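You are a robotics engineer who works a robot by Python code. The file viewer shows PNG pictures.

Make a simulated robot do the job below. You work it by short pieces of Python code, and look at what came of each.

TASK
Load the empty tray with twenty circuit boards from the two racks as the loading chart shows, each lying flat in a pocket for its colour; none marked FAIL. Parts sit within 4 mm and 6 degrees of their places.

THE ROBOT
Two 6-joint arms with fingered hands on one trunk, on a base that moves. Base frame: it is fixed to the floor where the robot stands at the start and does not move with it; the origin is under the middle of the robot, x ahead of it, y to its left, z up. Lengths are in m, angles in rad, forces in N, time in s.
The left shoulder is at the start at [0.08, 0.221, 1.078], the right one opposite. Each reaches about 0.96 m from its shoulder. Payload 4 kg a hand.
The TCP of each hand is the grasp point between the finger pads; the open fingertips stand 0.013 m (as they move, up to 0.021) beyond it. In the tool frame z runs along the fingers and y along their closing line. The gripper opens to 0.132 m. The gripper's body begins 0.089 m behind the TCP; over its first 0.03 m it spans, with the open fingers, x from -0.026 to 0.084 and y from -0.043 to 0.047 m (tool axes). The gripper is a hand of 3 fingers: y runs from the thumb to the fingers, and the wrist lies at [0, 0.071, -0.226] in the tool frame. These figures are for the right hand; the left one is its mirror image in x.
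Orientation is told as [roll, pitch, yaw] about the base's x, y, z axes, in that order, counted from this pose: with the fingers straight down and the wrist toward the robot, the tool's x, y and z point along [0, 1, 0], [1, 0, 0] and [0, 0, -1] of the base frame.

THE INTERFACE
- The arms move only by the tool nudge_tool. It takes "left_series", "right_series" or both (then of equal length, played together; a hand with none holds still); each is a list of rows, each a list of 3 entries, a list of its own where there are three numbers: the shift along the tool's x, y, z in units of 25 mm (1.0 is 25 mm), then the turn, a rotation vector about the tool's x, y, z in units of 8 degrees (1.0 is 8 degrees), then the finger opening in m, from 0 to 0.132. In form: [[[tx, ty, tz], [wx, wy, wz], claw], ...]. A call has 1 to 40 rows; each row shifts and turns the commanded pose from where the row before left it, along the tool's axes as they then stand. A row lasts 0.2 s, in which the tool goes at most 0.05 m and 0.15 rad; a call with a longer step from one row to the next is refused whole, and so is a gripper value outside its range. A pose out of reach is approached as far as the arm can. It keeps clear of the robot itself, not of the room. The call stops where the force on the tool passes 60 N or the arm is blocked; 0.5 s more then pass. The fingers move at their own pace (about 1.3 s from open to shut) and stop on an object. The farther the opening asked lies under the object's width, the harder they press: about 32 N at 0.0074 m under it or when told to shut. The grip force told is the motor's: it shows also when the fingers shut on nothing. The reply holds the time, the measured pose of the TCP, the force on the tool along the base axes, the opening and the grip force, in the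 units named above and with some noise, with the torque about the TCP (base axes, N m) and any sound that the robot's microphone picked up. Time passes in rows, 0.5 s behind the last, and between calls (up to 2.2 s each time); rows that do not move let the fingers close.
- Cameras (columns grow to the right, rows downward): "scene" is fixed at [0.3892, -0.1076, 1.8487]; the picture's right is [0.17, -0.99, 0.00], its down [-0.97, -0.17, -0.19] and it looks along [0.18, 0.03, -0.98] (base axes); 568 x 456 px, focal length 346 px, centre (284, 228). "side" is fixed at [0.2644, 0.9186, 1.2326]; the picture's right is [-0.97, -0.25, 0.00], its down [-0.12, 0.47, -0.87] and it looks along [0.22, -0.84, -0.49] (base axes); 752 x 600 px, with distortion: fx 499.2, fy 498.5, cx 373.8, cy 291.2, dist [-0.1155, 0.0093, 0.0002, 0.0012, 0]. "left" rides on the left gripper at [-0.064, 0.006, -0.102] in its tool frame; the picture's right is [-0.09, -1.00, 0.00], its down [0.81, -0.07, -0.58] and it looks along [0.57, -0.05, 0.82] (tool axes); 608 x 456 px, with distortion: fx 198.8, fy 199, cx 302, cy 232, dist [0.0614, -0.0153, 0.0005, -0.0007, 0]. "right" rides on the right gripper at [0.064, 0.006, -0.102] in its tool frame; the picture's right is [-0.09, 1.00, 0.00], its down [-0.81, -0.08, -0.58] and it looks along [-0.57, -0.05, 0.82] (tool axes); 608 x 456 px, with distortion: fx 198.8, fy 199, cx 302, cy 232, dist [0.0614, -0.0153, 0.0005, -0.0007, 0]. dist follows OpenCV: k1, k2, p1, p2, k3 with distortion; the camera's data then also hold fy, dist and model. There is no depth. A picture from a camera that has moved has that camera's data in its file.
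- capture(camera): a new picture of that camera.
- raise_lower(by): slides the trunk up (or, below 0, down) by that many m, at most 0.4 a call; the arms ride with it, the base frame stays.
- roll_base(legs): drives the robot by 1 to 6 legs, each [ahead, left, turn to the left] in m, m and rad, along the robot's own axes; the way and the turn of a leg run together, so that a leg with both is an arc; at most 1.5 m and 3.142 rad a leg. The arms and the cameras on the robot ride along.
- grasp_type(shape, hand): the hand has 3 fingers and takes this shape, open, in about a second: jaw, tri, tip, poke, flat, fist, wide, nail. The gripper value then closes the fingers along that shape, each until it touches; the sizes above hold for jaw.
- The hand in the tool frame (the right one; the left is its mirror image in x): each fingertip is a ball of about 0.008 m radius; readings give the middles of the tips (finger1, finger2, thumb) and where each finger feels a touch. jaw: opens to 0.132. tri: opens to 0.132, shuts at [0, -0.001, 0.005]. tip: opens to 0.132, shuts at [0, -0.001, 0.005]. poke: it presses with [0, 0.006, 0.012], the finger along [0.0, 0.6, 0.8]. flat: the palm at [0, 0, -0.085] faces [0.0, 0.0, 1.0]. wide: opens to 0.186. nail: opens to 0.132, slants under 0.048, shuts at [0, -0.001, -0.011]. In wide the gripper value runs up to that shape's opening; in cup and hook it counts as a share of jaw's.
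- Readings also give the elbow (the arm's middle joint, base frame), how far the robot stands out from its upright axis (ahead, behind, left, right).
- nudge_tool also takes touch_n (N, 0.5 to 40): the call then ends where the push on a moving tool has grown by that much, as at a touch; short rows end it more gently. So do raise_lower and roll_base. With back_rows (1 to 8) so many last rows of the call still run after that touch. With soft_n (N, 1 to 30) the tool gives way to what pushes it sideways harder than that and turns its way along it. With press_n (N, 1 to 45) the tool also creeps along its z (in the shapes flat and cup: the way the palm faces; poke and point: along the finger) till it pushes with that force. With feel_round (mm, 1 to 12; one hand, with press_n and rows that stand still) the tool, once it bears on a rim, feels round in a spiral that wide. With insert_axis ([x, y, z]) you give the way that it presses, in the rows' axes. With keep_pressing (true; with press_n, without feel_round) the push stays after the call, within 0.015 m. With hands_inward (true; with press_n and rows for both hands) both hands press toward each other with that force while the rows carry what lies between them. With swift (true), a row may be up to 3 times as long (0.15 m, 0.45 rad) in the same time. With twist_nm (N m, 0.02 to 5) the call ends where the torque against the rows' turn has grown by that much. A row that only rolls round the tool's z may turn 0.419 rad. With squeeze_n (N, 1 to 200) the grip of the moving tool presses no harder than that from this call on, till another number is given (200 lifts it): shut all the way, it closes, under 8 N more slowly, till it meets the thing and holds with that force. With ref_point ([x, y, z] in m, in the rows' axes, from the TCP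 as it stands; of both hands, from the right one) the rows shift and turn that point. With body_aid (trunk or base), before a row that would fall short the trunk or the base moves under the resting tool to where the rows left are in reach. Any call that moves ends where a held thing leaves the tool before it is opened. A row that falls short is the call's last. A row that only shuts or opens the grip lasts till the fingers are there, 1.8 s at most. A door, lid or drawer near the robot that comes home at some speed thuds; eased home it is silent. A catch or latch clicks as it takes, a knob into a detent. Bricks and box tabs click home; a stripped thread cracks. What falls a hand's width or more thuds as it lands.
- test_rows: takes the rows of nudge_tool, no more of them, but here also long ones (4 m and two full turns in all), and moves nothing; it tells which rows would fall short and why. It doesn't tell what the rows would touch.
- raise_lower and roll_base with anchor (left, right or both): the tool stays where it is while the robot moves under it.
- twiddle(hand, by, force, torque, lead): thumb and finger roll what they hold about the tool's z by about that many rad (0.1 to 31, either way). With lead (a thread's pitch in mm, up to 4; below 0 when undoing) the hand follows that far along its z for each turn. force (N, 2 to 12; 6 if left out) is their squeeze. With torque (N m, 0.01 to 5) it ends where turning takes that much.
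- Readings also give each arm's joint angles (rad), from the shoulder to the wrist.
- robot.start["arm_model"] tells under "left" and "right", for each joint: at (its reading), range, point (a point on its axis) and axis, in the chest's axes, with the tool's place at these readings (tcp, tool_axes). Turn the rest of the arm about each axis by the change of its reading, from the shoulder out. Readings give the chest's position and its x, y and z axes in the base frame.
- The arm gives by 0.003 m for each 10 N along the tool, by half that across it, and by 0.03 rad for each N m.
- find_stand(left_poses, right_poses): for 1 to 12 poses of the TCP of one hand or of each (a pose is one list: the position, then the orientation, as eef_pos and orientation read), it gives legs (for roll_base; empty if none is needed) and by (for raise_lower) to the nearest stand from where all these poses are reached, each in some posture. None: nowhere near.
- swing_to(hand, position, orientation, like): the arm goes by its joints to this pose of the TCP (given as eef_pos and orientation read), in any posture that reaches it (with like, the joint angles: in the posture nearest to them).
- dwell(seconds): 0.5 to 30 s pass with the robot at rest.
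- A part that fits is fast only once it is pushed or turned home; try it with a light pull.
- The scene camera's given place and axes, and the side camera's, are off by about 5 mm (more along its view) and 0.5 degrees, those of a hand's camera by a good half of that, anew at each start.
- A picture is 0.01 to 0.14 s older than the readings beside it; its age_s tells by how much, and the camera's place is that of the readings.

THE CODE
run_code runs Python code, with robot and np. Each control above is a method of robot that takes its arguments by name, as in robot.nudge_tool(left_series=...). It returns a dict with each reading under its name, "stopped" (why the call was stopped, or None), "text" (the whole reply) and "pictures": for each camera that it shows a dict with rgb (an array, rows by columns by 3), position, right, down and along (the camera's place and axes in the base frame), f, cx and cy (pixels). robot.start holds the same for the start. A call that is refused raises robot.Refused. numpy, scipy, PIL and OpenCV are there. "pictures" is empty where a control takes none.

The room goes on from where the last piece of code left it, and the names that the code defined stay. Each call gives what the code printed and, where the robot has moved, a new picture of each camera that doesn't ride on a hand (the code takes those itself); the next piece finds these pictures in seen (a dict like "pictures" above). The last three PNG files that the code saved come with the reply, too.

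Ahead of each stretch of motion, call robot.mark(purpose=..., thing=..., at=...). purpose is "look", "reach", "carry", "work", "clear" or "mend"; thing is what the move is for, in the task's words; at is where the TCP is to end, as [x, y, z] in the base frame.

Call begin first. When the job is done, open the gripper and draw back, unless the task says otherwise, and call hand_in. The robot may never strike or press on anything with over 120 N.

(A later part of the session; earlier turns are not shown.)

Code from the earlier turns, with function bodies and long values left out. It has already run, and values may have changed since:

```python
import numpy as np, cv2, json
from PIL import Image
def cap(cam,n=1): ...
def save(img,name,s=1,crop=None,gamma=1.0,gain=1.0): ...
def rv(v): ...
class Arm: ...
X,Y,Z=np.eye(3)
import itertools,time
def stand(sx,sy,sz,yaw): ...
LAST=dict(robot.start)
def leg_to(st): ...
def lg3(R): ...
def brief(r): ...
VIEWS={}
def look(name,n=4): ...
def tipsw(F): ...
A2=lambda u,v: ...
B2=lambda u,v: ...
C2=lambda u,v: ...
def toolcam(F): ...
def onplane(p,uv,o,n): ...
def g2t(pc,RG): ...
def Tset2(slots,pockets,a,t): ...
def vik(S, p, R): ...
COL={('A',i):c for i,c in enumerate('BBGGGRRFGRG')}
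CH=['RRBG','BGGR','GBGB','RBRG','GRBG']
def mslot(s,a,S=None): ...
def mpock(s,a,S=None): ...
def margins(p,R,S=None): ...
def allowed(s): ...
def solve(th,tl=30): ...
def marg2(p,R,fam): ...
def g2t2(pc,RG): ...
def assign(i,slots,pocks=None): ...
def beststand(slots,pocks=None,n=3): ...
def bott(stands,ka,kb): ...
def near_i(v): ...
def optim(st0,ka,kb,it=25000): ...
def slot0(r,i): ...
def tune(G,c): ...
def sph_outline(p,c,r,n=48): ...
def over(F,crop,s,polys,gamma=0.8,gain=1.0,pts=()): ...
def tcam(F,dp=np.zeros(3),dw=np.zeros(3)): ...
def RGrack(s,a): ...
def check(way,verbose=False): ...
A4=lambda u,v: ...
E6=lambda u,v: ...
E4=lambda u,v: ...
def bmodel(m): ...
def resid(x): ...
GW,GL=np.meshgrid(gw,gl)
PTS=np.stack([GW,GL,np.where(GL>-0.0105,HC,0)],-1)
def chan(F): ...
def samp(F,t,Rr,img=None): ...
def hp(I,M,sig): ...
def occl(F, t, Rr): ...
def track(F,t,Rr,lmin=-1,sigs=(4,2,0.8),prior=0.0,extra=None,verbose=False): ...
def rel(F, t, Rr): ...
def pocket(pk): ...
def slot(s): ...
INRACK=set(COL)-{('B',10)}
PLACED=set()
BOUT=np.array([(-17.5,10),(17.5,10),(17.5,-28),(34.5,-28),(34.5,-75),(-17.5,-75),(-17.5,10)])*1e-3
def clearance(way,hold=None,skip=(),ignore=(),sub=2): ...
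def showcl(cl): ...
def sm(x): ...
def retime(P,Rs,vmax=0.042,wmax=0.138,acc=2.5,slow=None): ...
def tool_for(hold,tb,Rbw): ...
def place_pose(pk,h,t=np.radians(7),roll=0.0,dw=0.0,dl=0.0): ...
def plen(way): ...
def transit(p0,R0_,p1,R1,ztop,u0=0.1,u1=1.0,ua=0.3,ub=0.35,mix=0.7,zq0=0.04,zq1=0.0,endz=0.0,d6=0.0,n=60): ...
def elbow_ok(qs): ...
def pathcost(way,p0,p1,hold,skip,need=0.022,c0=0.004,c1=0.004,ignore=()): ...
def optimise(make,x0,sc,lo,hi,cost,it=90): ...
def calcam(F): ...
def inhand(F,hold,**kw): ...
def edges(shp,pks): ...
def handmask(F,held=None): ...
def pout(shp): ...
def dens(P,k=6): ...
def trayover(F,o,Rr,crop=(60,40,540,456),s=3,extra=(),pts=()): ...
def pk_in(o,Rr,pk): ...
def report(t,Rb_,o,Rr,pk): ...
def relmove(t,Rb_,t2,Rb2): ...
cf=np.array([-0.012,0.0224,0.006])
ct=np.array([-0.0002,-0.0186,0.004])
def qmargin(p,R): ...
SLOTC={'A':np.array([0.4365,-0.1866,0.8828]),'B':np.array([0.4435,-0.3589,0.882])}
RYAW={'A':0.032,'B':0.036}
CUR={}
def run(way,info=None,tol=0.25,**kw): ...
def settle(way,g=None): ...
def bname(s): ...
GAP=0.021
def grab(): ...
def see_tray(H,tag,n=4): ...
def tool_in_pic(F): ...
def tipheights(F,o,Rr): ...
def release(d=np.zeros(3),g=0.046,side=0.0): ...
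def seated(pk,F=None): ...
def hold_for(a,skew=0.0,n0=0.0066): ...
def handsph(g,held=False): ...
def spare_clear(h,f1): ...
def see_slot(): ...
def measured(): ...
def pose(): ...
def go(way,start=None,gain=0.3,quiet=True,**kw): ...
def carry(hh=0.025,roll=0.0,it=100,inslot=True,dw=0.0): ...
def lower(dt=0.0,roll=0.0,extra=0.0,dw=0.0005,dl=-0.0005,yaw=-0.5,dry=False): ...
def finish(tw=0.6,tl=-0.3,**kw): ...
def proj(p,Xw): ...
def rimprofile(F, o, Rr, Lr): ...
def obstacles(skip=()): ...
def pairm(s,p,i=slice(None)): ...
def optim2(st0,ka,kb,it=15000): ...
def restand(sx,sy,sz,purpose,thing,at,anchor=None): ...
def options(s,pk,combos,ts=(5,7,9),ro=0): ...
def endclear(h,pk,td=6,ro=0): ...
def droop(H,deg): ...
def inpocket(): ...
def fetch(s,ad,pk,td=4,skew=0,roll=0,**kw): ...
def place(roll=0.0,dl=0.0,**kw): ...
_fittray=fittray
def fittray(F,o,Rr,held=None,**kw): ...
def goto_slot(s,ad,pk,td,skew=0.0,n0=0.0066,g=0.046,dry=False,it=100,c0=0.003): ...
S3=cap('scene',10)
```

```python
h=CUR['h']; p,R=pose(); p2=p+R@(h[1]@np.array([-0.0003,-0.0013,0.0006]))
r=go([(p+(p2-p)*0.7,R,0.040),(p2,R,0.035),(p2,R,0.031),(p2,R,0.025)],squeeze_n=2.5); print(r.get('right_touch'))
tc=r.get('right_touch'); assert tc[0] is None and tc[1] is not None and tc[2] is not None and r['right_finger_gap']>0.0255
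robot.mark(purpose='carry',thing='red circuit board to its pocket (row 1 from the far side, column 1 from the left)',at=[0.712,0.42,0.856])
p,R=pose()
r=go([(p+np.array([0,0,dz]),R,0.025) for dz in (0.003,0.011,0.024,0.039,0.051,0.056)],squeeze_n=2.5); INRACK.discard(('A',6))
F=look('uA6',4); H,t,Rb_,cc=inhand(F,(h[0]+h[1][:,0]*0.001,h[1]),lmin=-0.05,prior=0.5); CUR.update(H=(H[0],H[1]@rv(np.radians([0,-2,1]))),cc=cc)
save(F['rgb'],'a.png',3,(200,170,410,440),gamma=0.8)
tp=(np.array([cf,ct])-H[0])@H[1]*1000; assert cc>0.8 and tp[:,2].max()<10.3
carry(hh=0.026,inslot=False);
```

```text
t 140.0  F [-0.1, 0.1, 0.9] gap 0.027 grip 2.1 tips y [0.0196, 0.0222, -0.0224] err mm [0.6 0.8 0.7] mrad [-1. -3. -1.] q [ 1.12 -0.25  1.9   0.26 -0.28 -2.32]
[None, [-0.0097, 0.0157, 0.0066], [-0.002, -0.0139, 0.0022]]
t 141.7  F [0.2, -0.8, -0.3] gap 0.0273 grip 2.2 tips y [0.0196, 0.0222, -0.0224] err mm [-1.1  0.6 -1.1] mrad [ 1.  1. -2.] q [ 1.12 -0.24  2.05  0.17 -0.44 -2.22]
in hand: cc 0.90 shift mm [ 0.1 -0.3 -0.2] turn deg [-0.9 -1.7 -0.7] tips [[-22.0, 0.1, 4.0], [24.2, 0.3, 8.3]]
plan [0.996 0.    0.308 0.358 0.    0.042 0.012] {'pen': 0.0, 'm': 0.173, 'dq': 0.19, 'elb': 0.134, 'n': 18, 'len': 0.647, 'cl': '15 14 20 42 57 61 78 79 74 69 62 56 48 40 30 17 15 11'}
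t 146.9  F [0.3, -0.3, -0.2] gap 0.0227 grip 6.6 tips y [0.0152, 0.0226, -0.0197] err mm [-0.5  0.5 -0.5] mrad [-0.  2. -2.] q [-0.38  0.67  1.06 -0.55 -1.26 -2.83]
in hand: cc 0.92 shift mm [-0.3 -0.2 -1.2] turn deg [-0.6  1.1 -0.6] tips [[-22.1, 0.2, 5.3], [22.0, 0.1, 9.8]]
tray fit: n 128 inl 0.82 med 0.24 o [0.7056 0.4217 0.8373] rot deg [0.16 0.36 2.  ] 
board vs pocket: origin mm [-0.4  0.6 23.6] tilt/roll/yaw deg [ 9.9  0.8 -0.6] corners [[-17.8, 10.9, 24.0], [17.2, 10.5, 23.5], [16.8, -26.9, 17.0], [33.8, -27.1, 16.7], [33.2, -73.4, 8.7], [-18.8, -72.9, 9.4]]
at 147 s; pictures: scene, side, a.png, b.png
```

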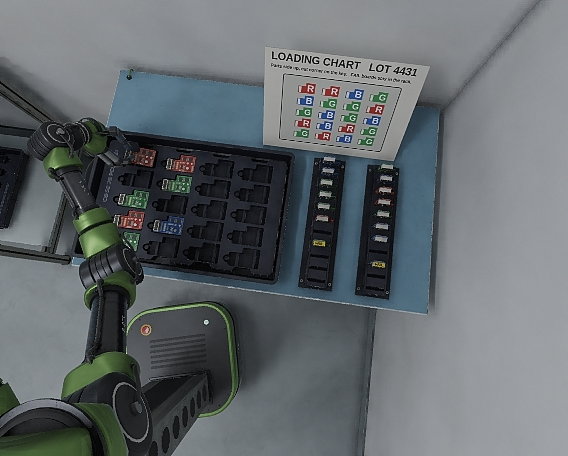

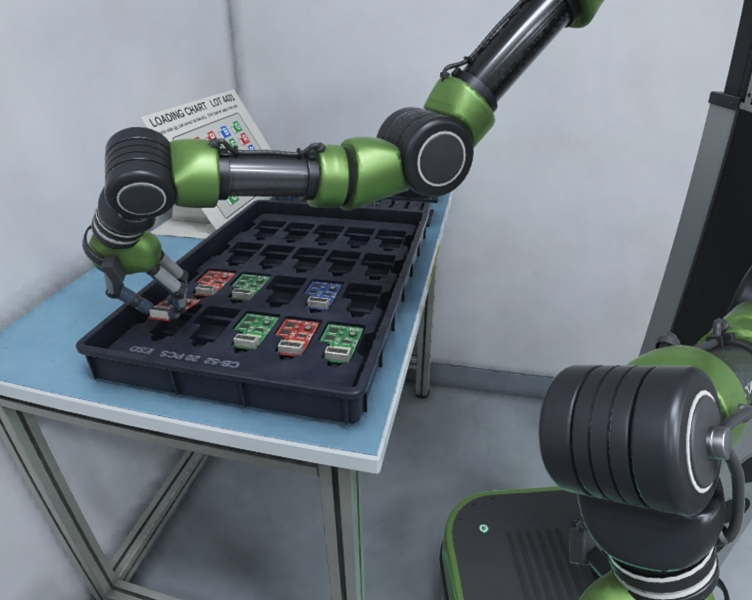

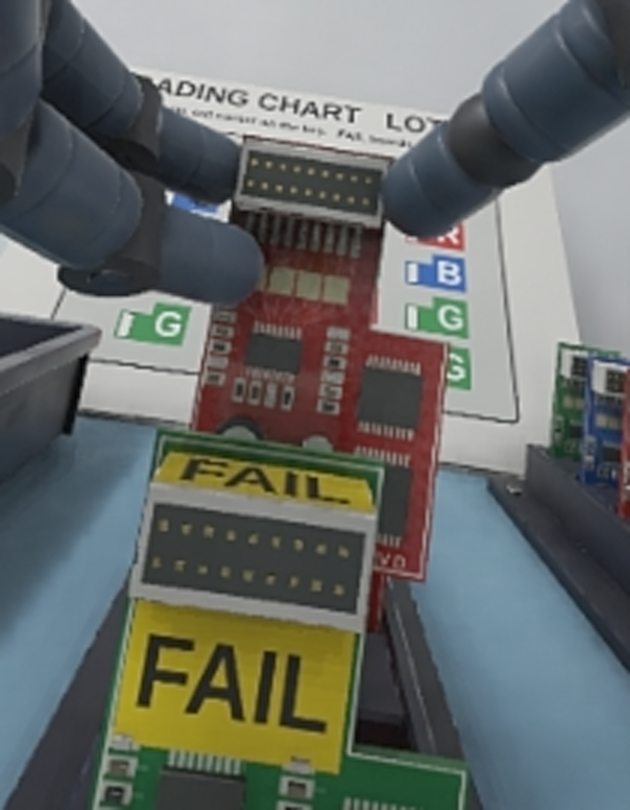

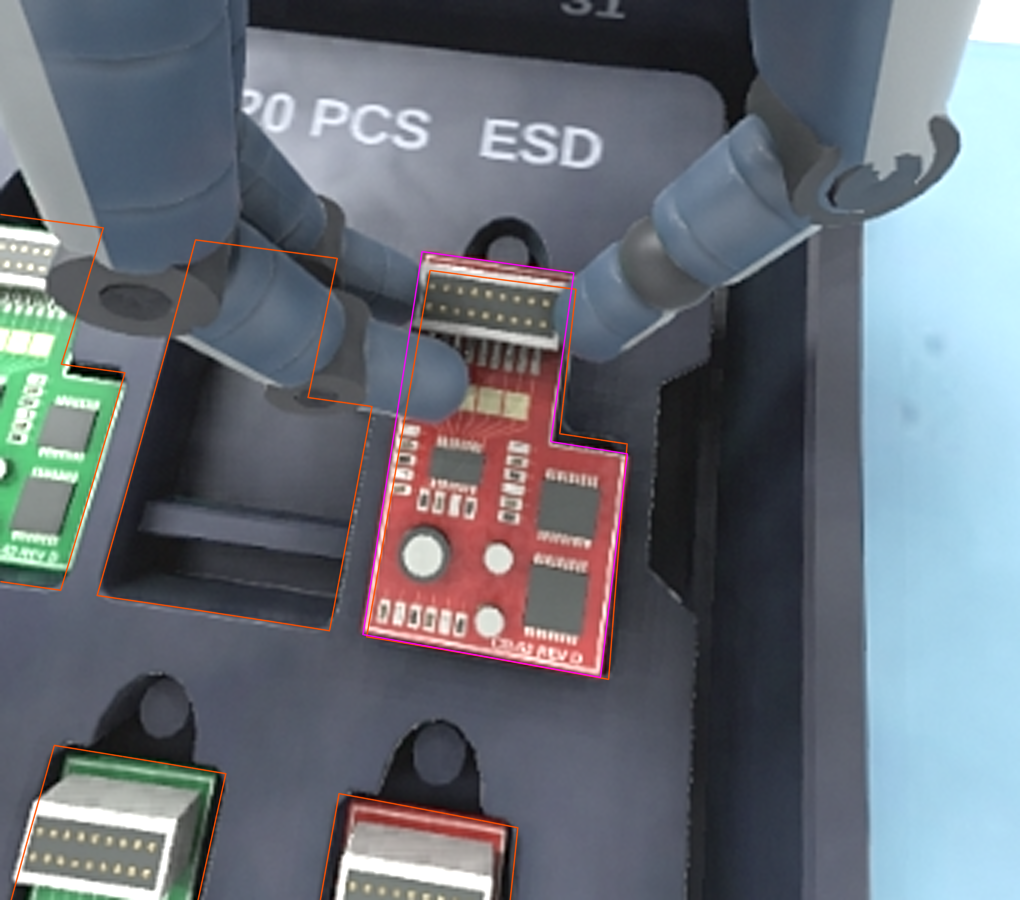

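```python
okk=place(dl=-0.0004)
if okk: fetch(('B',6),40,(1,0),5,skew=2)
```

```text
move mm [  0.8  -0.7 -18.9] turn [ 0.  -0.8 -0.2] final h 4.6 tilt 8.4
t 148.4  F [0.2, -0.8, 0.8] gap 0.0222 grip 6.6 tips y [0.0142, 0.0212, -0.0197] err mm [ 0.6 -1.2 -0.3] mrad [-0. -0.  2.] q [-0.38  0.66  1.02 -0.57 -1.21 -2.8 ]
in hand: cc 0.91 shift mm [-0.2 -0.1  0.3] turn deg [-1.  -0.1 -0.4] tips [[-20.6, 0.4, 4.7], [22.1, 0.2, 9.4]]
tray fit: n 114 inl 0.82 med 0.18 o [0.7061 0.4234 0.8372] rot deg [0.22 0.31 1.97] 
board vs pocket: origin mm [ 0.6 -1.6  4.4] tilt/roll/yaw deg [ 8.9  0.1 -1. ] corners [[-16.8, 8.9, 4.5], [18.2, 8.3, 4.4], [17.6, -29.3, -1.5], [34.6, -29.6, -1.6], [33.8, -76.0, -8.8], [-18.2, -75.1, -8.6]]
gaps mm [3.1 1.7 1.6 2.3 2.2 3.  3.4 3.8 1.2]
t 150.5  F [0.6, 0.7, 0.0] gap 0.0436 grip 0.1 tips y [0.0311, 0.0309, -0.0325] err mm [1.1 0.3 1.3] mrad [-0. -0.  2.] q [-0.38  0.66  1.04 -0.56 -1.24 -2.81]
tray fit: n 129 inl 0.83 med 0.17 o [0.7076 0.4234 0.8379] rot deg [-0.01  0.13  2.17] 
board vs pocket: origin mm [ 0.1  0.5 -6.5] tilt/roll/yaw deg [-0.5  0.2  0.2] corners [[-17.4, 10.4, -8.2], [17.6, 10.5, -8.3], [17.7, -27.4, -7.9], [34.7, -27.4, -8.0], [34.8, -74.4, -7.6], [-17.2, -74.6, -7.4]]
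SEATED (0, 0) cc 0.91
plan [0.936 0.04  0.428 0.166 0.    0.01  0.032 1.   ] {'pen': 0.0, 'm': 0.178, 'dq': 0.15, 'elb': 0.259, 'n': 21, 'len': 0.791, 'cl': '18 20 24 24 30 39 44 48 51 54 57 45 39 31 25 25 25 32 13 5 6'}
t 156.2  F [-0.1, -0.4, -0.4] gap 0.0442 grip 0.1 tips y [0.0311, 0.0309, -0.0325] err mm [-1.1 -1.1  0.3] mrad [0. 1. 0.] q [ 1.33  0.26  1.56  0.38 -0.8  -2.73]
slot ('B', 6) cc 0.55 board off nominal mm [ 6.4 -0.5 -0.3] | board rel. to grip W,L,N mm [ 0.2 -1.3 -7.4] deg [-1.7 -5.7  1.6]
Traceback (most recent call last):
  File "code77", line 3, in <module>
    if okk: fetch(('B',6),40,(1,0),5,skew=2)
            ~~~~~^^^^^^^^^^^^^^^^^^^^^^^^^^^
  File "code72", line 4, in fetch
    assert grab(),'grip doubtful'
           ~~~~^^
  File "code53", line 4, in grab
    h,hb=CUR['h'],CUR['hb']; assert CUR['cc']>0.75
                                    ^^^^^^^^^^^^^^
AssertionError
at 156 s; pictures: scene, side, c.png, a.png
```

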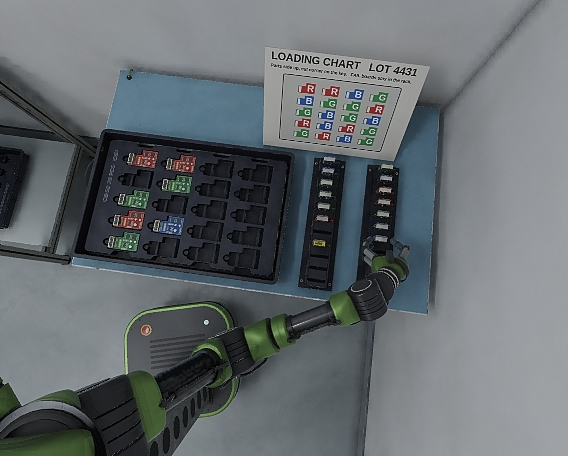

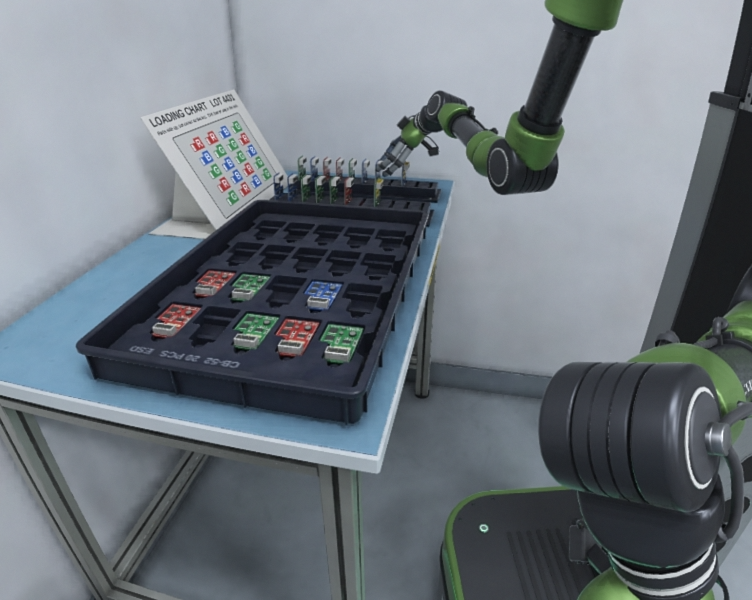

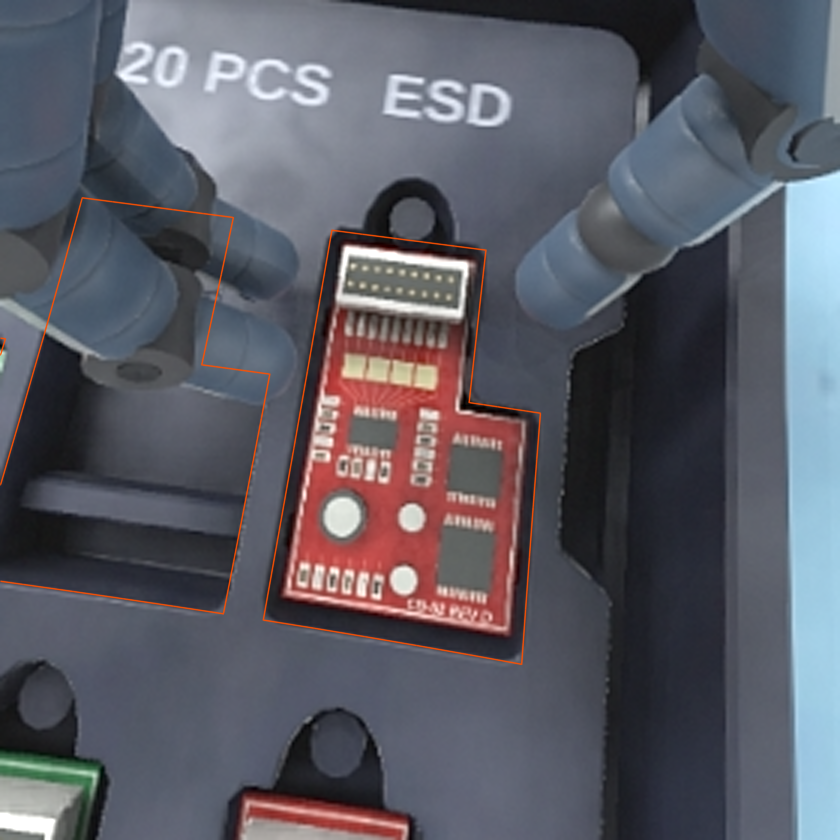

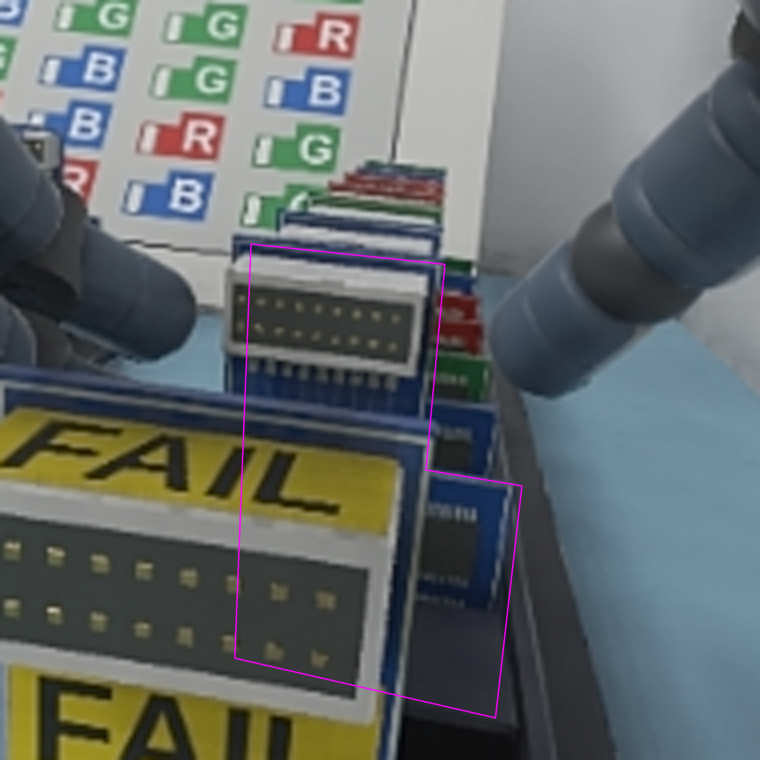

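```python
_occl=occl
def occl(F,t,Rr):
    vis=_occl(F,t,Rr)
    if 'block' in F:
        uv=proj(F,PTS.reshape(-1,3)@Rr.T+t); u=np.clip(uv.round().astype(int),0,[607,455]); vis&=(F['block'][u[:,1],u[:,0]]==0).reshape(GW.shape)
    return vis
def blockmask(F,s):
    f=(s[0],7 if s[0]=='A' else 8)
    if s[1]>=f[1]: return
    o,Rr=slot(f); o=o-(calcam(F)['position']-F['position']); m=np.zeros((456,608),np.uint8)
    for lo,hi in (((-19.5,-60,-2.5),(19.5,12,1)),((-19.5,-60,-2.5),(36.5,-26,2)),((-17.5,-8,0),(17.5,8.5,12))):
        g=np.array(list(itertools.product(*[np.linspace(a,b,9) for a,b in zip(lo,hi)])))*1e-3; uv=proj(F,g@Rr.T+o); uv=uv[(uv<4000).all(1)]
        if len(uv)>3: cv2.fillConvexPoly(m,cv2.convexHull(uv.round().astype(np.int32)),1)
    F['block']=m
def see_slot(F=None):
    s=CUR['s']; F=F or look('g%s%d'%s,4); t0,R0_=slot(s); t0=t0-(calcam(F)['position']-F['position']); blockmask(F,s)
    t,Rb_,cc=track(F,t0,R0_,-0.046,prior=3.0 if 'block' in F else 0.5)
    hb=rel(F,t,Rb_); h=CUR['h']; CUR.update(hb=hb,cc=cc); tw=t+calcam(F)['position']-F['position']
    print('slot',s,'cc %.2f'%cc,'board off nominal mm',((tw-slot(s)[0])*1000).round(1),'| board rel. to grip W,L,N mm',(h[1].T@(hb[0]-h[0])*1000).round(1),'deg',np.degrees(lg3(h[1].T@hb[1])).round(1))
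    b=np.c_[BOUT,np.zeros(len(BOUT))]
    Image.fromarray(over(F,np.array((220,150,410,340)),3,[(proj(F,b@Rb_.T+t),(255,0,255))])).save('a.png'); return F
F=see_slot(VIEWS['gB6'])
G=dict(F); G.pop('block'); tf,Rf=slot(('B',8)); tf=tf-(calcam(F)['position']-F['position'])
G['tips']=np.zeros((0,3)); t,Rb_,cc=track(G,tf,Rf,-0.011,prior=5.0); print('FAIL off',((t-tf)*1000).round(1),cc)
def grab():
    h,hb=CUR['h'],CUR['hb']; assert CUR['cc']>0.75
    p,R=pose(); d=R@(hb[0]-h[0]); w=R@lg3(hb[1]@h[1].T)
    assert np.linalg.norm(d)<0.0055 and np.linalg.norm(w)<0.05
    w=w*(np.linalg.norm(w)>0.02); R2=rv(w)@R; p2=p+d+R@h[0]-R2@h[0]
    r=go([(p+(p2-p)*0.7,R2,0.040),(p2,R2,0.034),(p2,R2,0.029),(p2,R2,GAP)],squeeze_n=15)
    F=look('c%s%d'%CUR['s'],3); blockmask(F,CUR['s']); H,t,Rb_,cc=inhand(F,h,lmin=-0.046,prior=3.0 if 'block' in F else 0.5); CUR.update(H=H,cc=cc); INRACK.discard(CUR['s'])
    tp=((np.array([cf,ct])-H[0])@H[1]*1000); tc=r.get('right_touch') or [0,None,None]
    return cc>0.7 and r['right_gripper_force']>4 and tc[0] is None and tc[1] is not None and tc[2] is not None and (tp[:,2]>2.5).all() and (tp[:,2]<9.8).all() and (abs(tp[:,1])<4).all()
def take(roll=0,skew=0):
    assert grab(),'grip doubtful'
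    h=CUR['h']; CUR['H']=(h[0]+h[1]@np.array([0.0002,-0.0003,-0.0005]),h[1]@rv(np.radians([0.5,-0.3*skew,0])))
    carry(roll=np.radians(roll),hh=0.0245+roll*0.0008)
def fetch(s,ad,pk,td=4,skew=0,roll=0,**kw):
    goto_slot(s,ad,pk,td,skew=skew,**kw); take(roll,skew)
```

```text
slot ('B', 6) cc 0.97 board off nominal mm [-1.2  0.5  2.2] | board rel. to grip W,L,N mm [-1.1  1.4  0.2] deg [0.1 0.1 0.3]
FAIL off [-1.9 -0.   2.5] 0.9898644935618625
at 156 s; pictures: a.png
```

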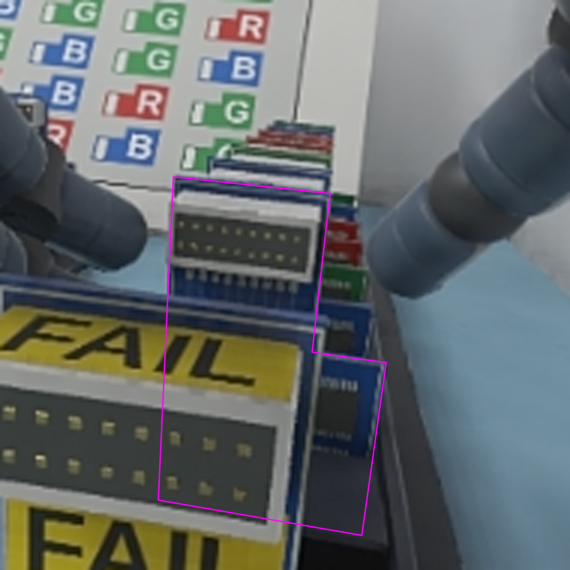

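```python
SLOTC['B']+=[-0.001,0,0.001]; SLOTC['A']+=[-0.0007,0,0.0003]
take(skew=2)
```

```text
t 158.0  F [0.8, -1.5, 1.3] gap 0.0245 grip 14.8 tips y [0.0107, 0.0232, -0.0184] err mm [-0.1 -1.3 -0.3] mrad [0. 0. 0.] q [ 1.33  0.25  1.57  0.38 -0.8  -2.73]
in hand: cc 0.93 shift mm [-0.1 -1.2 -2.5] turn deg [-0.1  0.2  0.3] tips [[-22.0, 1.7, 9.0], [21.2, 1.6, 10.3]]
Traceback (most recent call last):
  File "code79", line 3, in <module>
    take(skew=2)
    ~~~~^^^^^^^^
  File "code78", line 36, in take
    assert grab(),'grip doubtful'
           ~~~~^^
AssertionError: grip doubtful
at 158 s; pictures: scene, side
```

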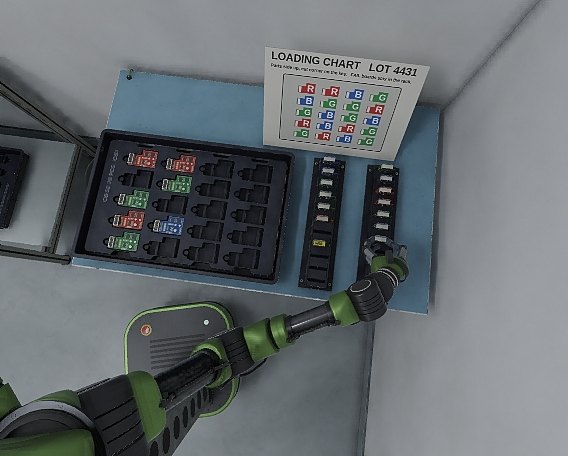

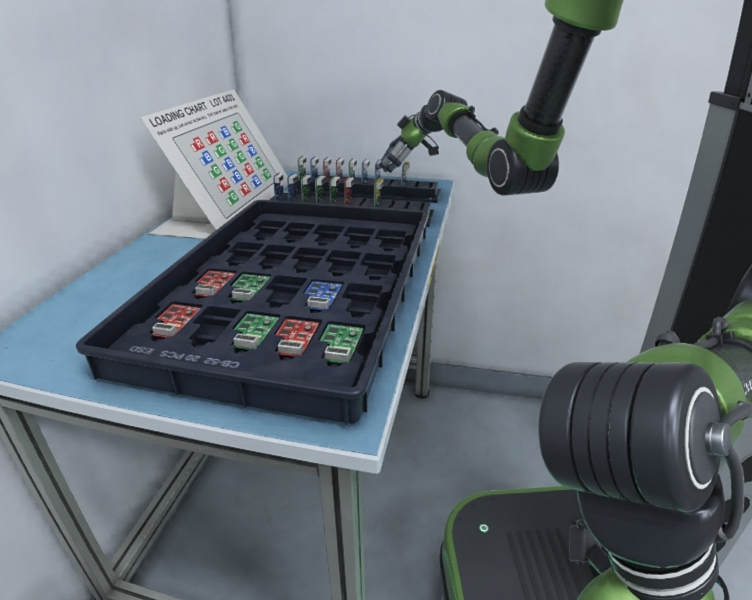

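```python
S3=cap('scene',12); save(S3['rgb'],'b.png',24,(362,222,404,262),gamma=0.7)
F=VIEWS['cB6']; save(F['rgb'],'a.png',8,(255,195,375,295),gamma=0.8); print(LAST['right_touch'],LAST['right_fingertips'])
G=dict(F); G.pop('block'); tf,Rf=slot(('B',8)); tf=tf-(calcam(F)['position']-F['position']); G['tips']=np.zeros((0,3)); t,Rb_,cc=track(G,tf,Rf,-0.011,prior=5.0)
Hf=rel(F,t,Rb_); Rz=pose()[1].T@rv(Z*RYAW['B'])@X; print('tips by way of the FAIL board',((np.array([cf,ct])-(Hf[0]+0.072*Rz))@Hf[1]*1000).round(1))
```

```text
[None, [-0.0103, 0.0176, 0.0049], [-0.0018, -0.0122, 0.0028]] [[0.012, 0.0107, 0.0018], [-0.0122, 0.0232, 0.005], [-0.0006, -0.0184, 0.0031]]
tips by way of the FAIL board [[-22.3  -0.    5.5]
 [ 20.4  -0.1   7.1]]
at 158 s; pictures: b.png, a.png
```

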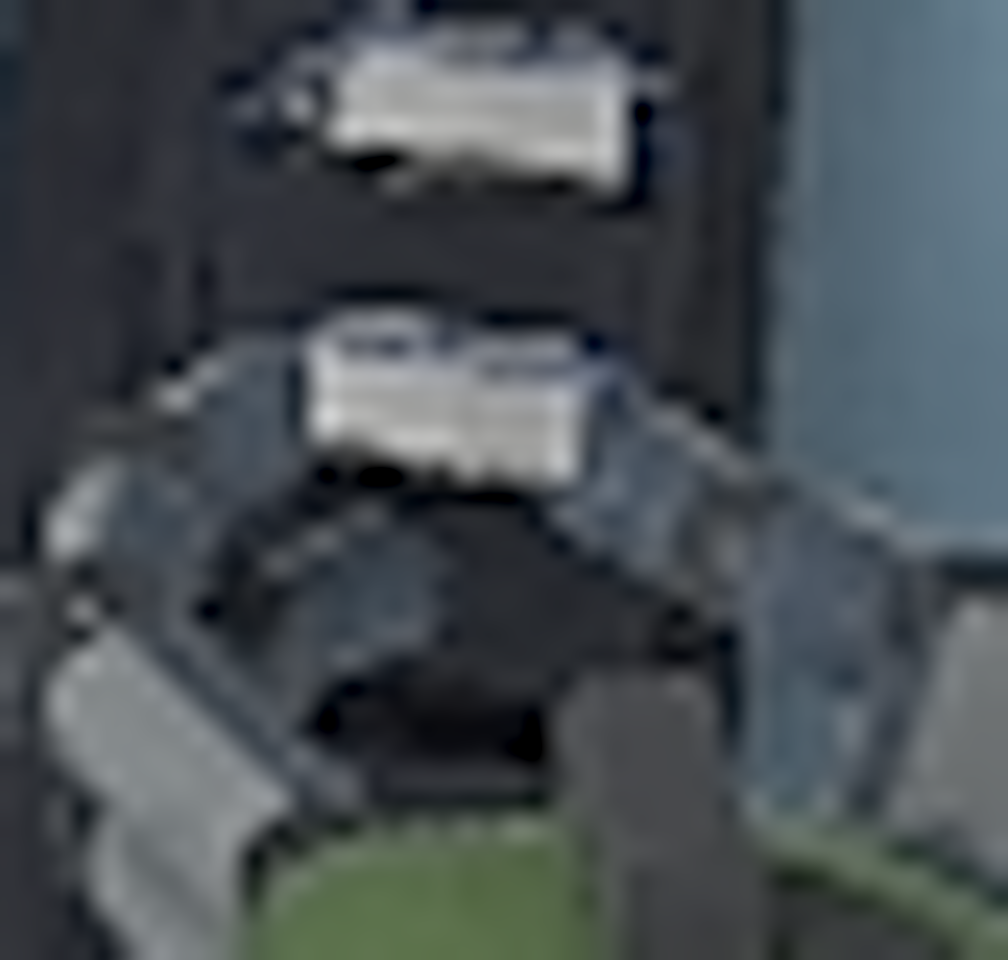

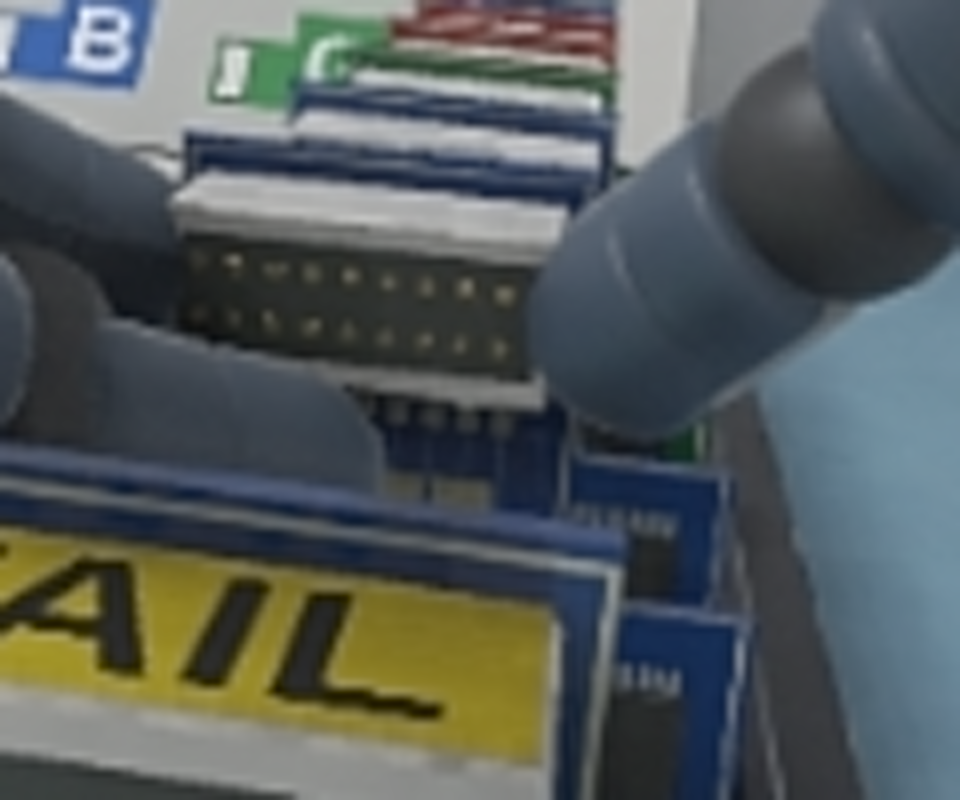

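```python
h=CUR['h']; CUR['H']=(h[0]+h[1]@np.array([0.0002,-0.0003,-0.0005]),h[1]@rv(np.radians([0.5,-0.6,0]))); carry(hh=0.0245)
```

```text
plan [0.999 0.187 0.429 0.442 0.836 0.31  0.318] {'pen': 0.0, 'm': 0.179, 'dq': 0.12, 'elb': 0.288, 'n': 25, 'len': 0.919, 'cl': '18 15 10 11 24 41 32 26 26 27 48 45 52 61 57 53 49 45 41 37 32 22 17 16 9'}
t 165.0  F [-0.4, 0.7, 0.0] gap 0.023 grip 9.8 tips y [0.0144, 0.0222, -0.0189] err mm [ 0.9  1.  -0.3] mrad [ 4. -2. -3.] q [-0.54  0.74  0.81 -0.84 -1.46 -2.8 ]
in hand: cc 0.94 shift mm [-0.   0.1 -0.3] turn deg [ 1.5 -0.1 -0.1] tips [[-21.4, 0.4, 6.3], [21.7, 0.9, 8.8]]
tray fit: n 240 inl 0.88 med 0.16 o [0.7069 0.4235 0.8373] rot deg [0.14 0.16 1.95] 
board vs pocket: origin mm [ 0.2  0.5 22.6] tilt/roll/yaw deg [12.2 -0.4 -0.2] corners [[-17.2, 10.7, 23.0], [17.8, 10.5, 23.2], [17.6, -26.6, 15.2], [34.6, -26.7, 15.3], [34.5, -72.6, 5.4], [-17.5, -72.4, 5.0]]
at 165 s; pictures: scene, side, b.png
```

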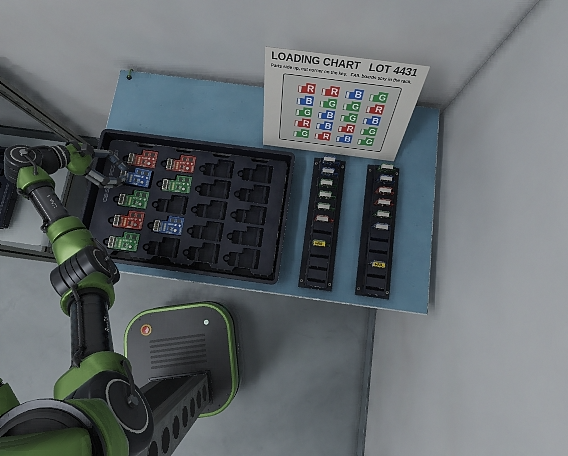

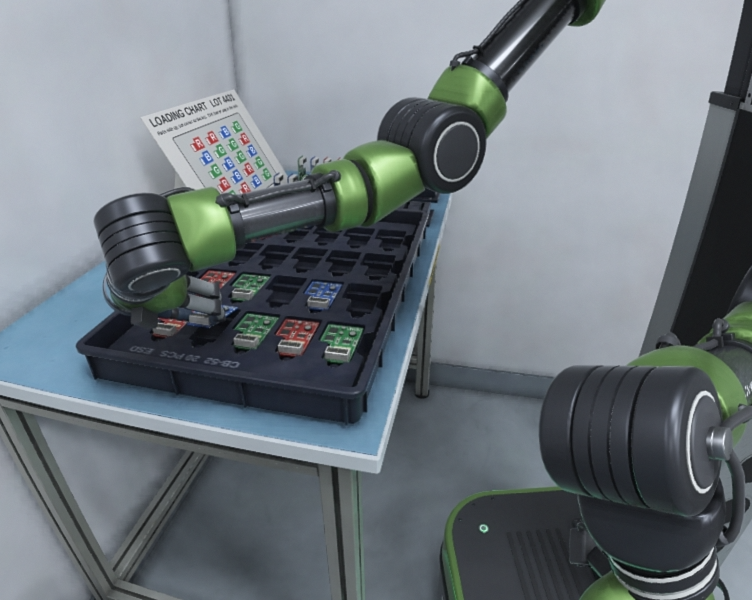

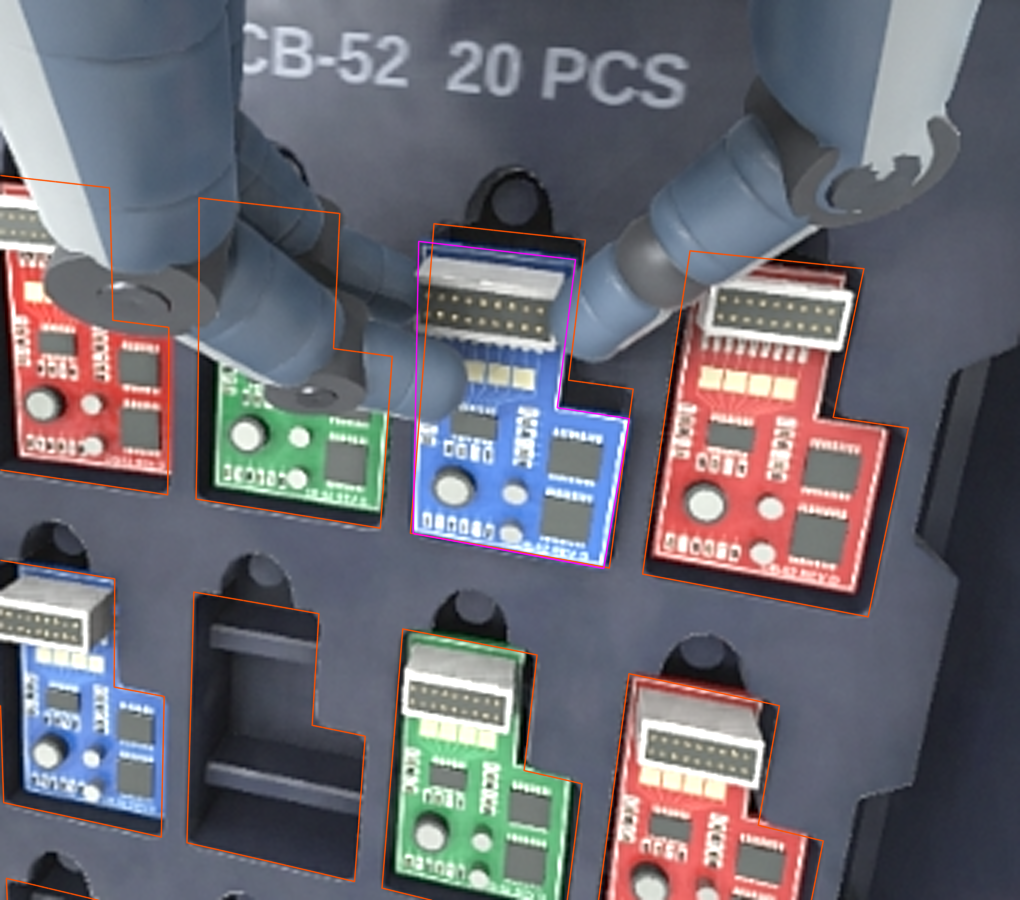

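```python
okk=place(dl=0.0003); print(okk)
```

```text
move mm [  0.5   0.5 -19.3] turn [-0.   0.4 -0.4] final h 3.2 tilt 7.1
t 166.4  F [0.0, 0.2, 1.0] gap 0.0223 grip 6.9 tips y [0.0148, 0.0222, -0.0195] err mm [ 0.9 -0.1 -0.6] mrad [-1. -1. -5.] q [-0.53  0.77  0.69 -0.84 -1.41 -2.74]
in hand: cc 0.94 shift mm [-0.  -1.4 -0.5] turn deg [-5.2 -0.   0.1] tips [[-21.3, 1.2, 6.9], [22.1, 1.5, 8.0]]
tray fit: n 252 inl 0.86 med 0.19 o [0.7056 0.4231 0.8377] rot deg [0.   0.17 1.88] 
board vs pocket: origin mm [ 1.4 -1.7  2.8] tilt/roll/yaw deg [ 6.8 -0.1 -0.7] corners [[-16.0, 8.6, 2.4], [19.0, 8.2, 2.4], [18.6, -29.5, -2.1], [35.6, -29.7, -2.1], [35.0, -76.4, -7.7], [-17.0, -75.8, -7.7]]
gaps mm [3.9 2.9 0.8 1.3 1.2 1.8 3.6 4.1 0.8]
t 168.7  F [-0.4, 0.5, 0.5] gap 0.0456 grip 0.0 tips y [0.0299, 0.0313, -0.0325] err mm [ 0.7 -0.7 -0.1] mrad [-1. -1. -3.] q [-0.54  0.76  0.74 -0.84 -1.44 -2.76]
tray fit: n 255 inl 0.86 med 0.17 o [0.7068 0.4226 0.8381] rot deg [-0.02  0.24  1.86] 
board vs pocket: origin mm [-0.3 -0.5 -4.6] tilt/roll/yaw deg [ 0.3 -0.1  0.1] corners [[-17.8, 9.4, -6.2], [17.2, 9.5, -6.1], [17.3, -28.5, -6.3], [34.3, -28.5, -6.3], [34.4, -75.5, -6.5], [-17.6, -75.6, -6.6]]
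SEATED (1, 0) cc 0.93
True
at 169 s; pictures: scene, side, c.png
```

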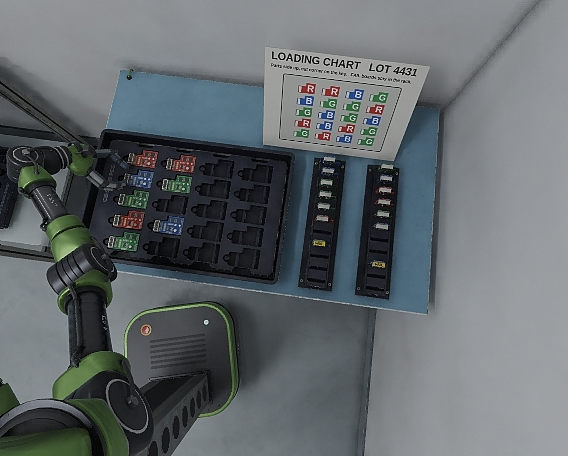

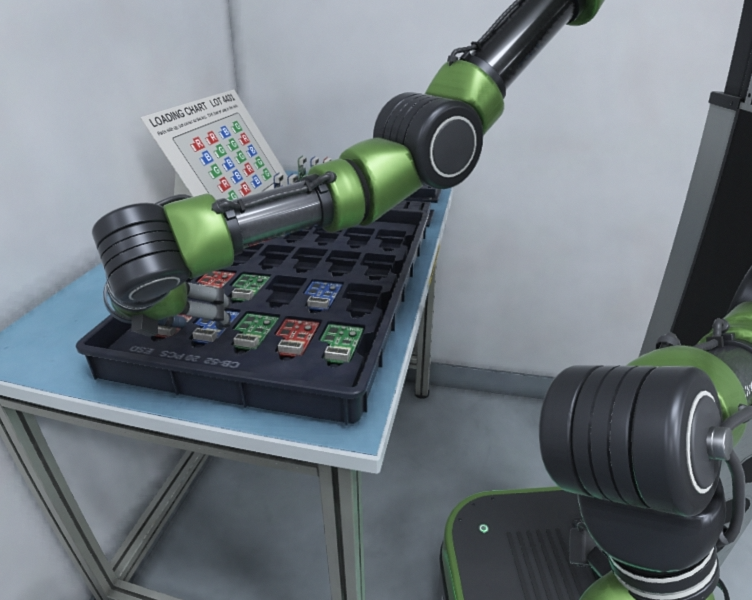

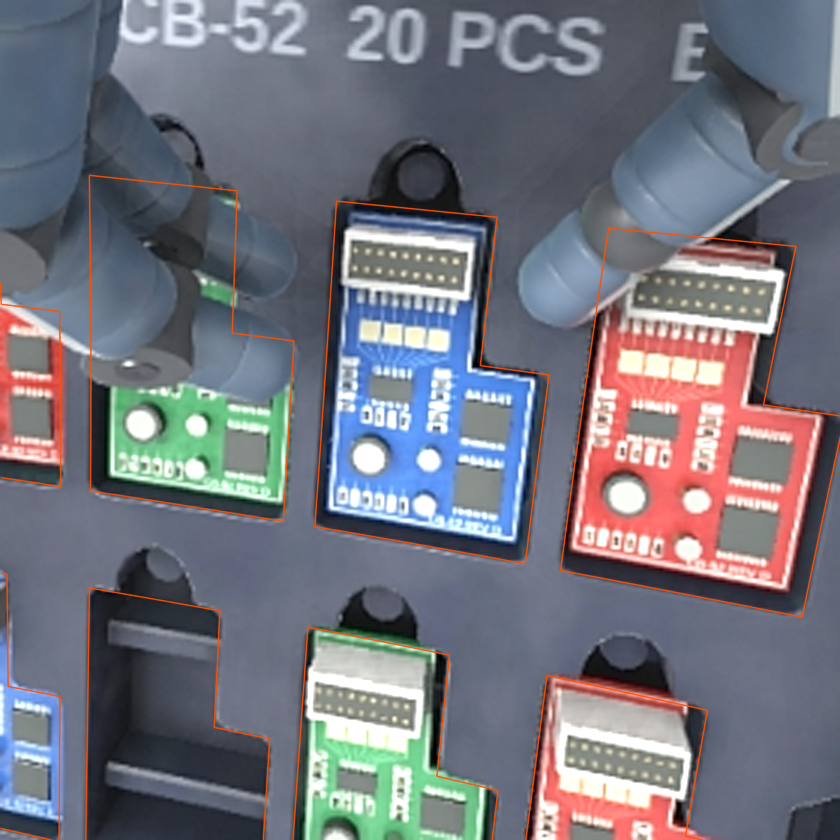

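```python
print(stand(0.2,0.0,1.53,0.3), leg_to(stand(0.2,0.0,1.53,0.3)))
print(LAST['text'])
```

```text
(np.float64(0.06017378817604671), np.float64(0.1880787879771744), 0.3, 1.53) [0.008156604517048164, -0.11142883467001777, -0.0010000000000000009]
time: 168.7
left_eef_pos: [0.1614, 0.7838, 0.8197]
left_orientation: [0.373, -0.338, 0.237]
left_contact_force: [-0.3, -0.3, 0.6]
left_ft_torque: [-0.03, -0.03, 0.02]
left_finger_gap: 0.1319
left_gripper_force: 0.0
left_shape: jaw
left_fingertips: [[-0.0118, 0.0742, 0.0044], [0.0125, 0.0735, 0.0048], [-0.0001, -0.0749, 0.0044]]
left_joint angles: [0.579, -0.4, 0.0, 2.241, -0.496, -1.937, -0.613]
left_elbow: [-0.0401, 0.4384, 0.9874]
right_eef_pos: [0.645, 0.4201, 0.8671]
right_orientation: [0.771, -0.211, -2.954]
right_contact_force: [-0.4, 0.5, 0.5]
right_ft_torque: [0.0, 0.01, 0.03]
right_finger_gap: 0.0456
right_gripper_force: 0.0
right_shape: tip
right_fingertips: [[0.0119, 0.0299, 0.0055], [-0.0118, 0.0313, 0.0047], [-0.0002, -0.0325, 0.0046]]
right_joint angles: [-0.536, 0.759, 0.0, 0.742, -0.836, -1.438, -2.763]
right_elbow: [0.3536, 0.3157, 1.1016]
right joints allow a turn about the tool's z of: [0.349, -0.175]
trunk travel left (down, up): [-0.6, 0.24]
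robot x, y, heading: [0.0194, 0.2921, 0.301]
stands out: [0.715, 0.29, 0.448, 0.318]
chest position: [0.0223, 0.2923, 1.3483]
chest axes: [[0.9553, 0.2958, -0.002], [-0.2958, 0.9553, -0.0009], [0.0016, 0.0014, 1.0]]
at 169 s; pictures: none, as the robot has not moved
```

```python
PLAN=[(('A',5),(3,2),32,0),(('A',4),(0,3),40,3),(('A',3),(2,2),36,3),(('A',2),(1,2),44,3),(('A',1),(2,1),52,3),(('A',0),(0,2),56,3),(('B',5),(4,2),32,0),(('B',4),(4,3),32,0),(('B',3),(4,1),36,0),(('B',2),(1,3),32,3),(('B',1),(2,3),32,3),(('B',0),(3,3),32,3)]
keep=dict(LAST)
try:
    st=stand(0.2,0.0,1.53,0.3); LAST['chest position']=[st[0]+0.003,st[1],1.53]
    for s,pk,a,sk in PLAN: options(s,pk,[(a-4,sk),(a,sk),(a+4,sk)],ro=2 if pk[0]==4 else 0); print()
finally: LAST=keep
```

```text
('A', 5) (3, 2) a 28 skew 0 slot 0.23 pocket {5: 0.38, 7: 0.41, 9: 0.4}
('A', 5) (3, 2) a 32 skew 0 slot 0.19 pocket {5: 0.4, 7: 0.39, 9: 0.38}
('A', 5) (3, 2) a 36 skew 0 slot 0.16 pocket {5: 0.39, 7: 0.38, 9: 0.37}

('A', 4) (0, 3) a 36 skew 3 slot 0.27 pocket {5: 0.12, 7: 0.2, 9: 0.22}
('A', 4) (0, 3) a 40 skew 3 slot 0.24 pocket {5: 0.22, 7: 0.19, 9: 0.16}
('A', 4) (0, 3) a 44 skew 3 slot 0.21 pocket {5: 0.16, 7: 0.13, 9: 0.1}

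('A', 3) (2, 2) a 32 skew 3 slot 0.44 pocket {5: 0.28, 7: 0.34, 9: 0.39}
('A', 3) (2, 2) a 36 skew 3 slot 0.4 pocket {5: 0.39, 7: 0.4, 9: 0.39}
('A', 3) (2, 2) a 40 skew 3 slot 0.33 pocket {5: 0.39, 7: 0.38, 9: 0.37}

('A', 2) (1, 2) a 40 skew 3 slot 0.36 pocket {5: 0.23, 7: 0.29, 9: 0.34}
('A', 2) (1, 2) a 44 skew 3 slot 0.29 pocket {5: 0.34, 7: 0.35, 9: 0.33}
('A', 2) (1, 2) a 48 skew 3 slot 0.23 pocket {5: 0.33, 7: 0.31, 9: 0.3}

('A', 1) (2, 1) a 48 skew 3 slot 0.26 pocket {5: 0.22, 7: 0.29, 9: 0.34}
('A', 1) (2, 1) a 52 skew 3 slot 0.23 pocket {5: 0.35, 7: 0.39, 9: 0.43}
('A', 1) (2, 1) a 56 skew 3 slot 0.22 pocket {5: 0.43, 7: 0.47, 9: 0.5}

('A', 0) (0, 2) a 52 skew 3 slot 0.26 pocket {5: 0.2, 7: 0.25, 9: 0.28}
('A', 0) (0, 2) a 56 skew 3 slot 0.25 pocket {5: 0.28, 7: 0.25, 9: 0.23}
('A', 0) (0, 2) a 60 skew 3 slot 0.24 pocket {5: 0.23, 7: 0.2, 9: 0.18}

('B', 5) (4, 2) a 28 skew 0 slot 0.4 pocket {5: 0.43, 7: 0.43, 9: 0.42}
('B', 5) (4, 2) a 32 skew 0 slot 0.3 pocket {5: 0.42, 7: 0.42, 9: 0.42}
('B', 5) (4, 2) a 36 skew 0 slot 0.16 pocket {5: 0.42, 7: 0.42, 9: 0.41}

('B', 4) (4, 3) a 28 skew 0 slot 0.38 pocket {5: 0.28, 7: 0.28, 9: 0.27}
('B', 4) (4, 3) a 32 skew 0 slot 0.31 pocket {5: 0.27, 7: 0.27, 9: 0.26}
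('B', 4) (4, 3) a 36 skew 0 slot 0.24 pocket {5: 0.26, 7: 0.26, 9: 0.25}

('B', 3) (4, 1) a 32 skew 0 slot 0.28 pocket {5: -1.0, 7: 0.16, 9: 0.25}
('B', 3) (4, 1) a 36 skew 0 slot 0.2 pocket {5: 0.25, 7: 0.32, 9: 0.38}
('B', 3) (4, 1) a 40 skew 0 slot 0.13 pocket {5: 0.37, 7: 0.42, 9: 0.47}

('B', 2) (1, 3) a 28 skew 3 slot 0.35 pocket {5: 0.29, 7: 0.28, 9: 0.26}
('B', 2) (1, 3) a 32 skew 3 slot 0.27 pocket {5: 0.26, 7: 0.23, 9: 0.21}
('B', 2) (1, 3) a 36 skew 3 slot 0.18 pocket {5: 0.21, 7: 0.19, 9: 0.17}

('B', 1) (2, 3) a 28 skew 3 slot 0.31 pocket {5: 0.28, 7: 0.26, 9: 0.25}
('B', 1) (2, 3) a 32 skew 3 slot 0.23 pocket {5: 0.24, 7: 0.23, 9: 0.22}
('B', 1) (2, 3) a 36 skew 3 slot 0.15 pocket {5: 0.21, 7: 0.2, 9: 0.18}

('B', 0) (3, 3) a 28 skew 3 slot 0.23 pocket {5: 0.3, 7: 0.3, 9: 0.29}
('B', 0) (3, 3) a 32 skew 3 slot 0.17 pocket {5: 0.29, 7: 0.28, 9: 0.27}
('B', 0) (3, 3) a 36 skew 3 slot 0.1 pocket {5: 0.27, 7: 0.26, 9: 0.25}
at 169 s; pictures: none, as the robot has not moved
```

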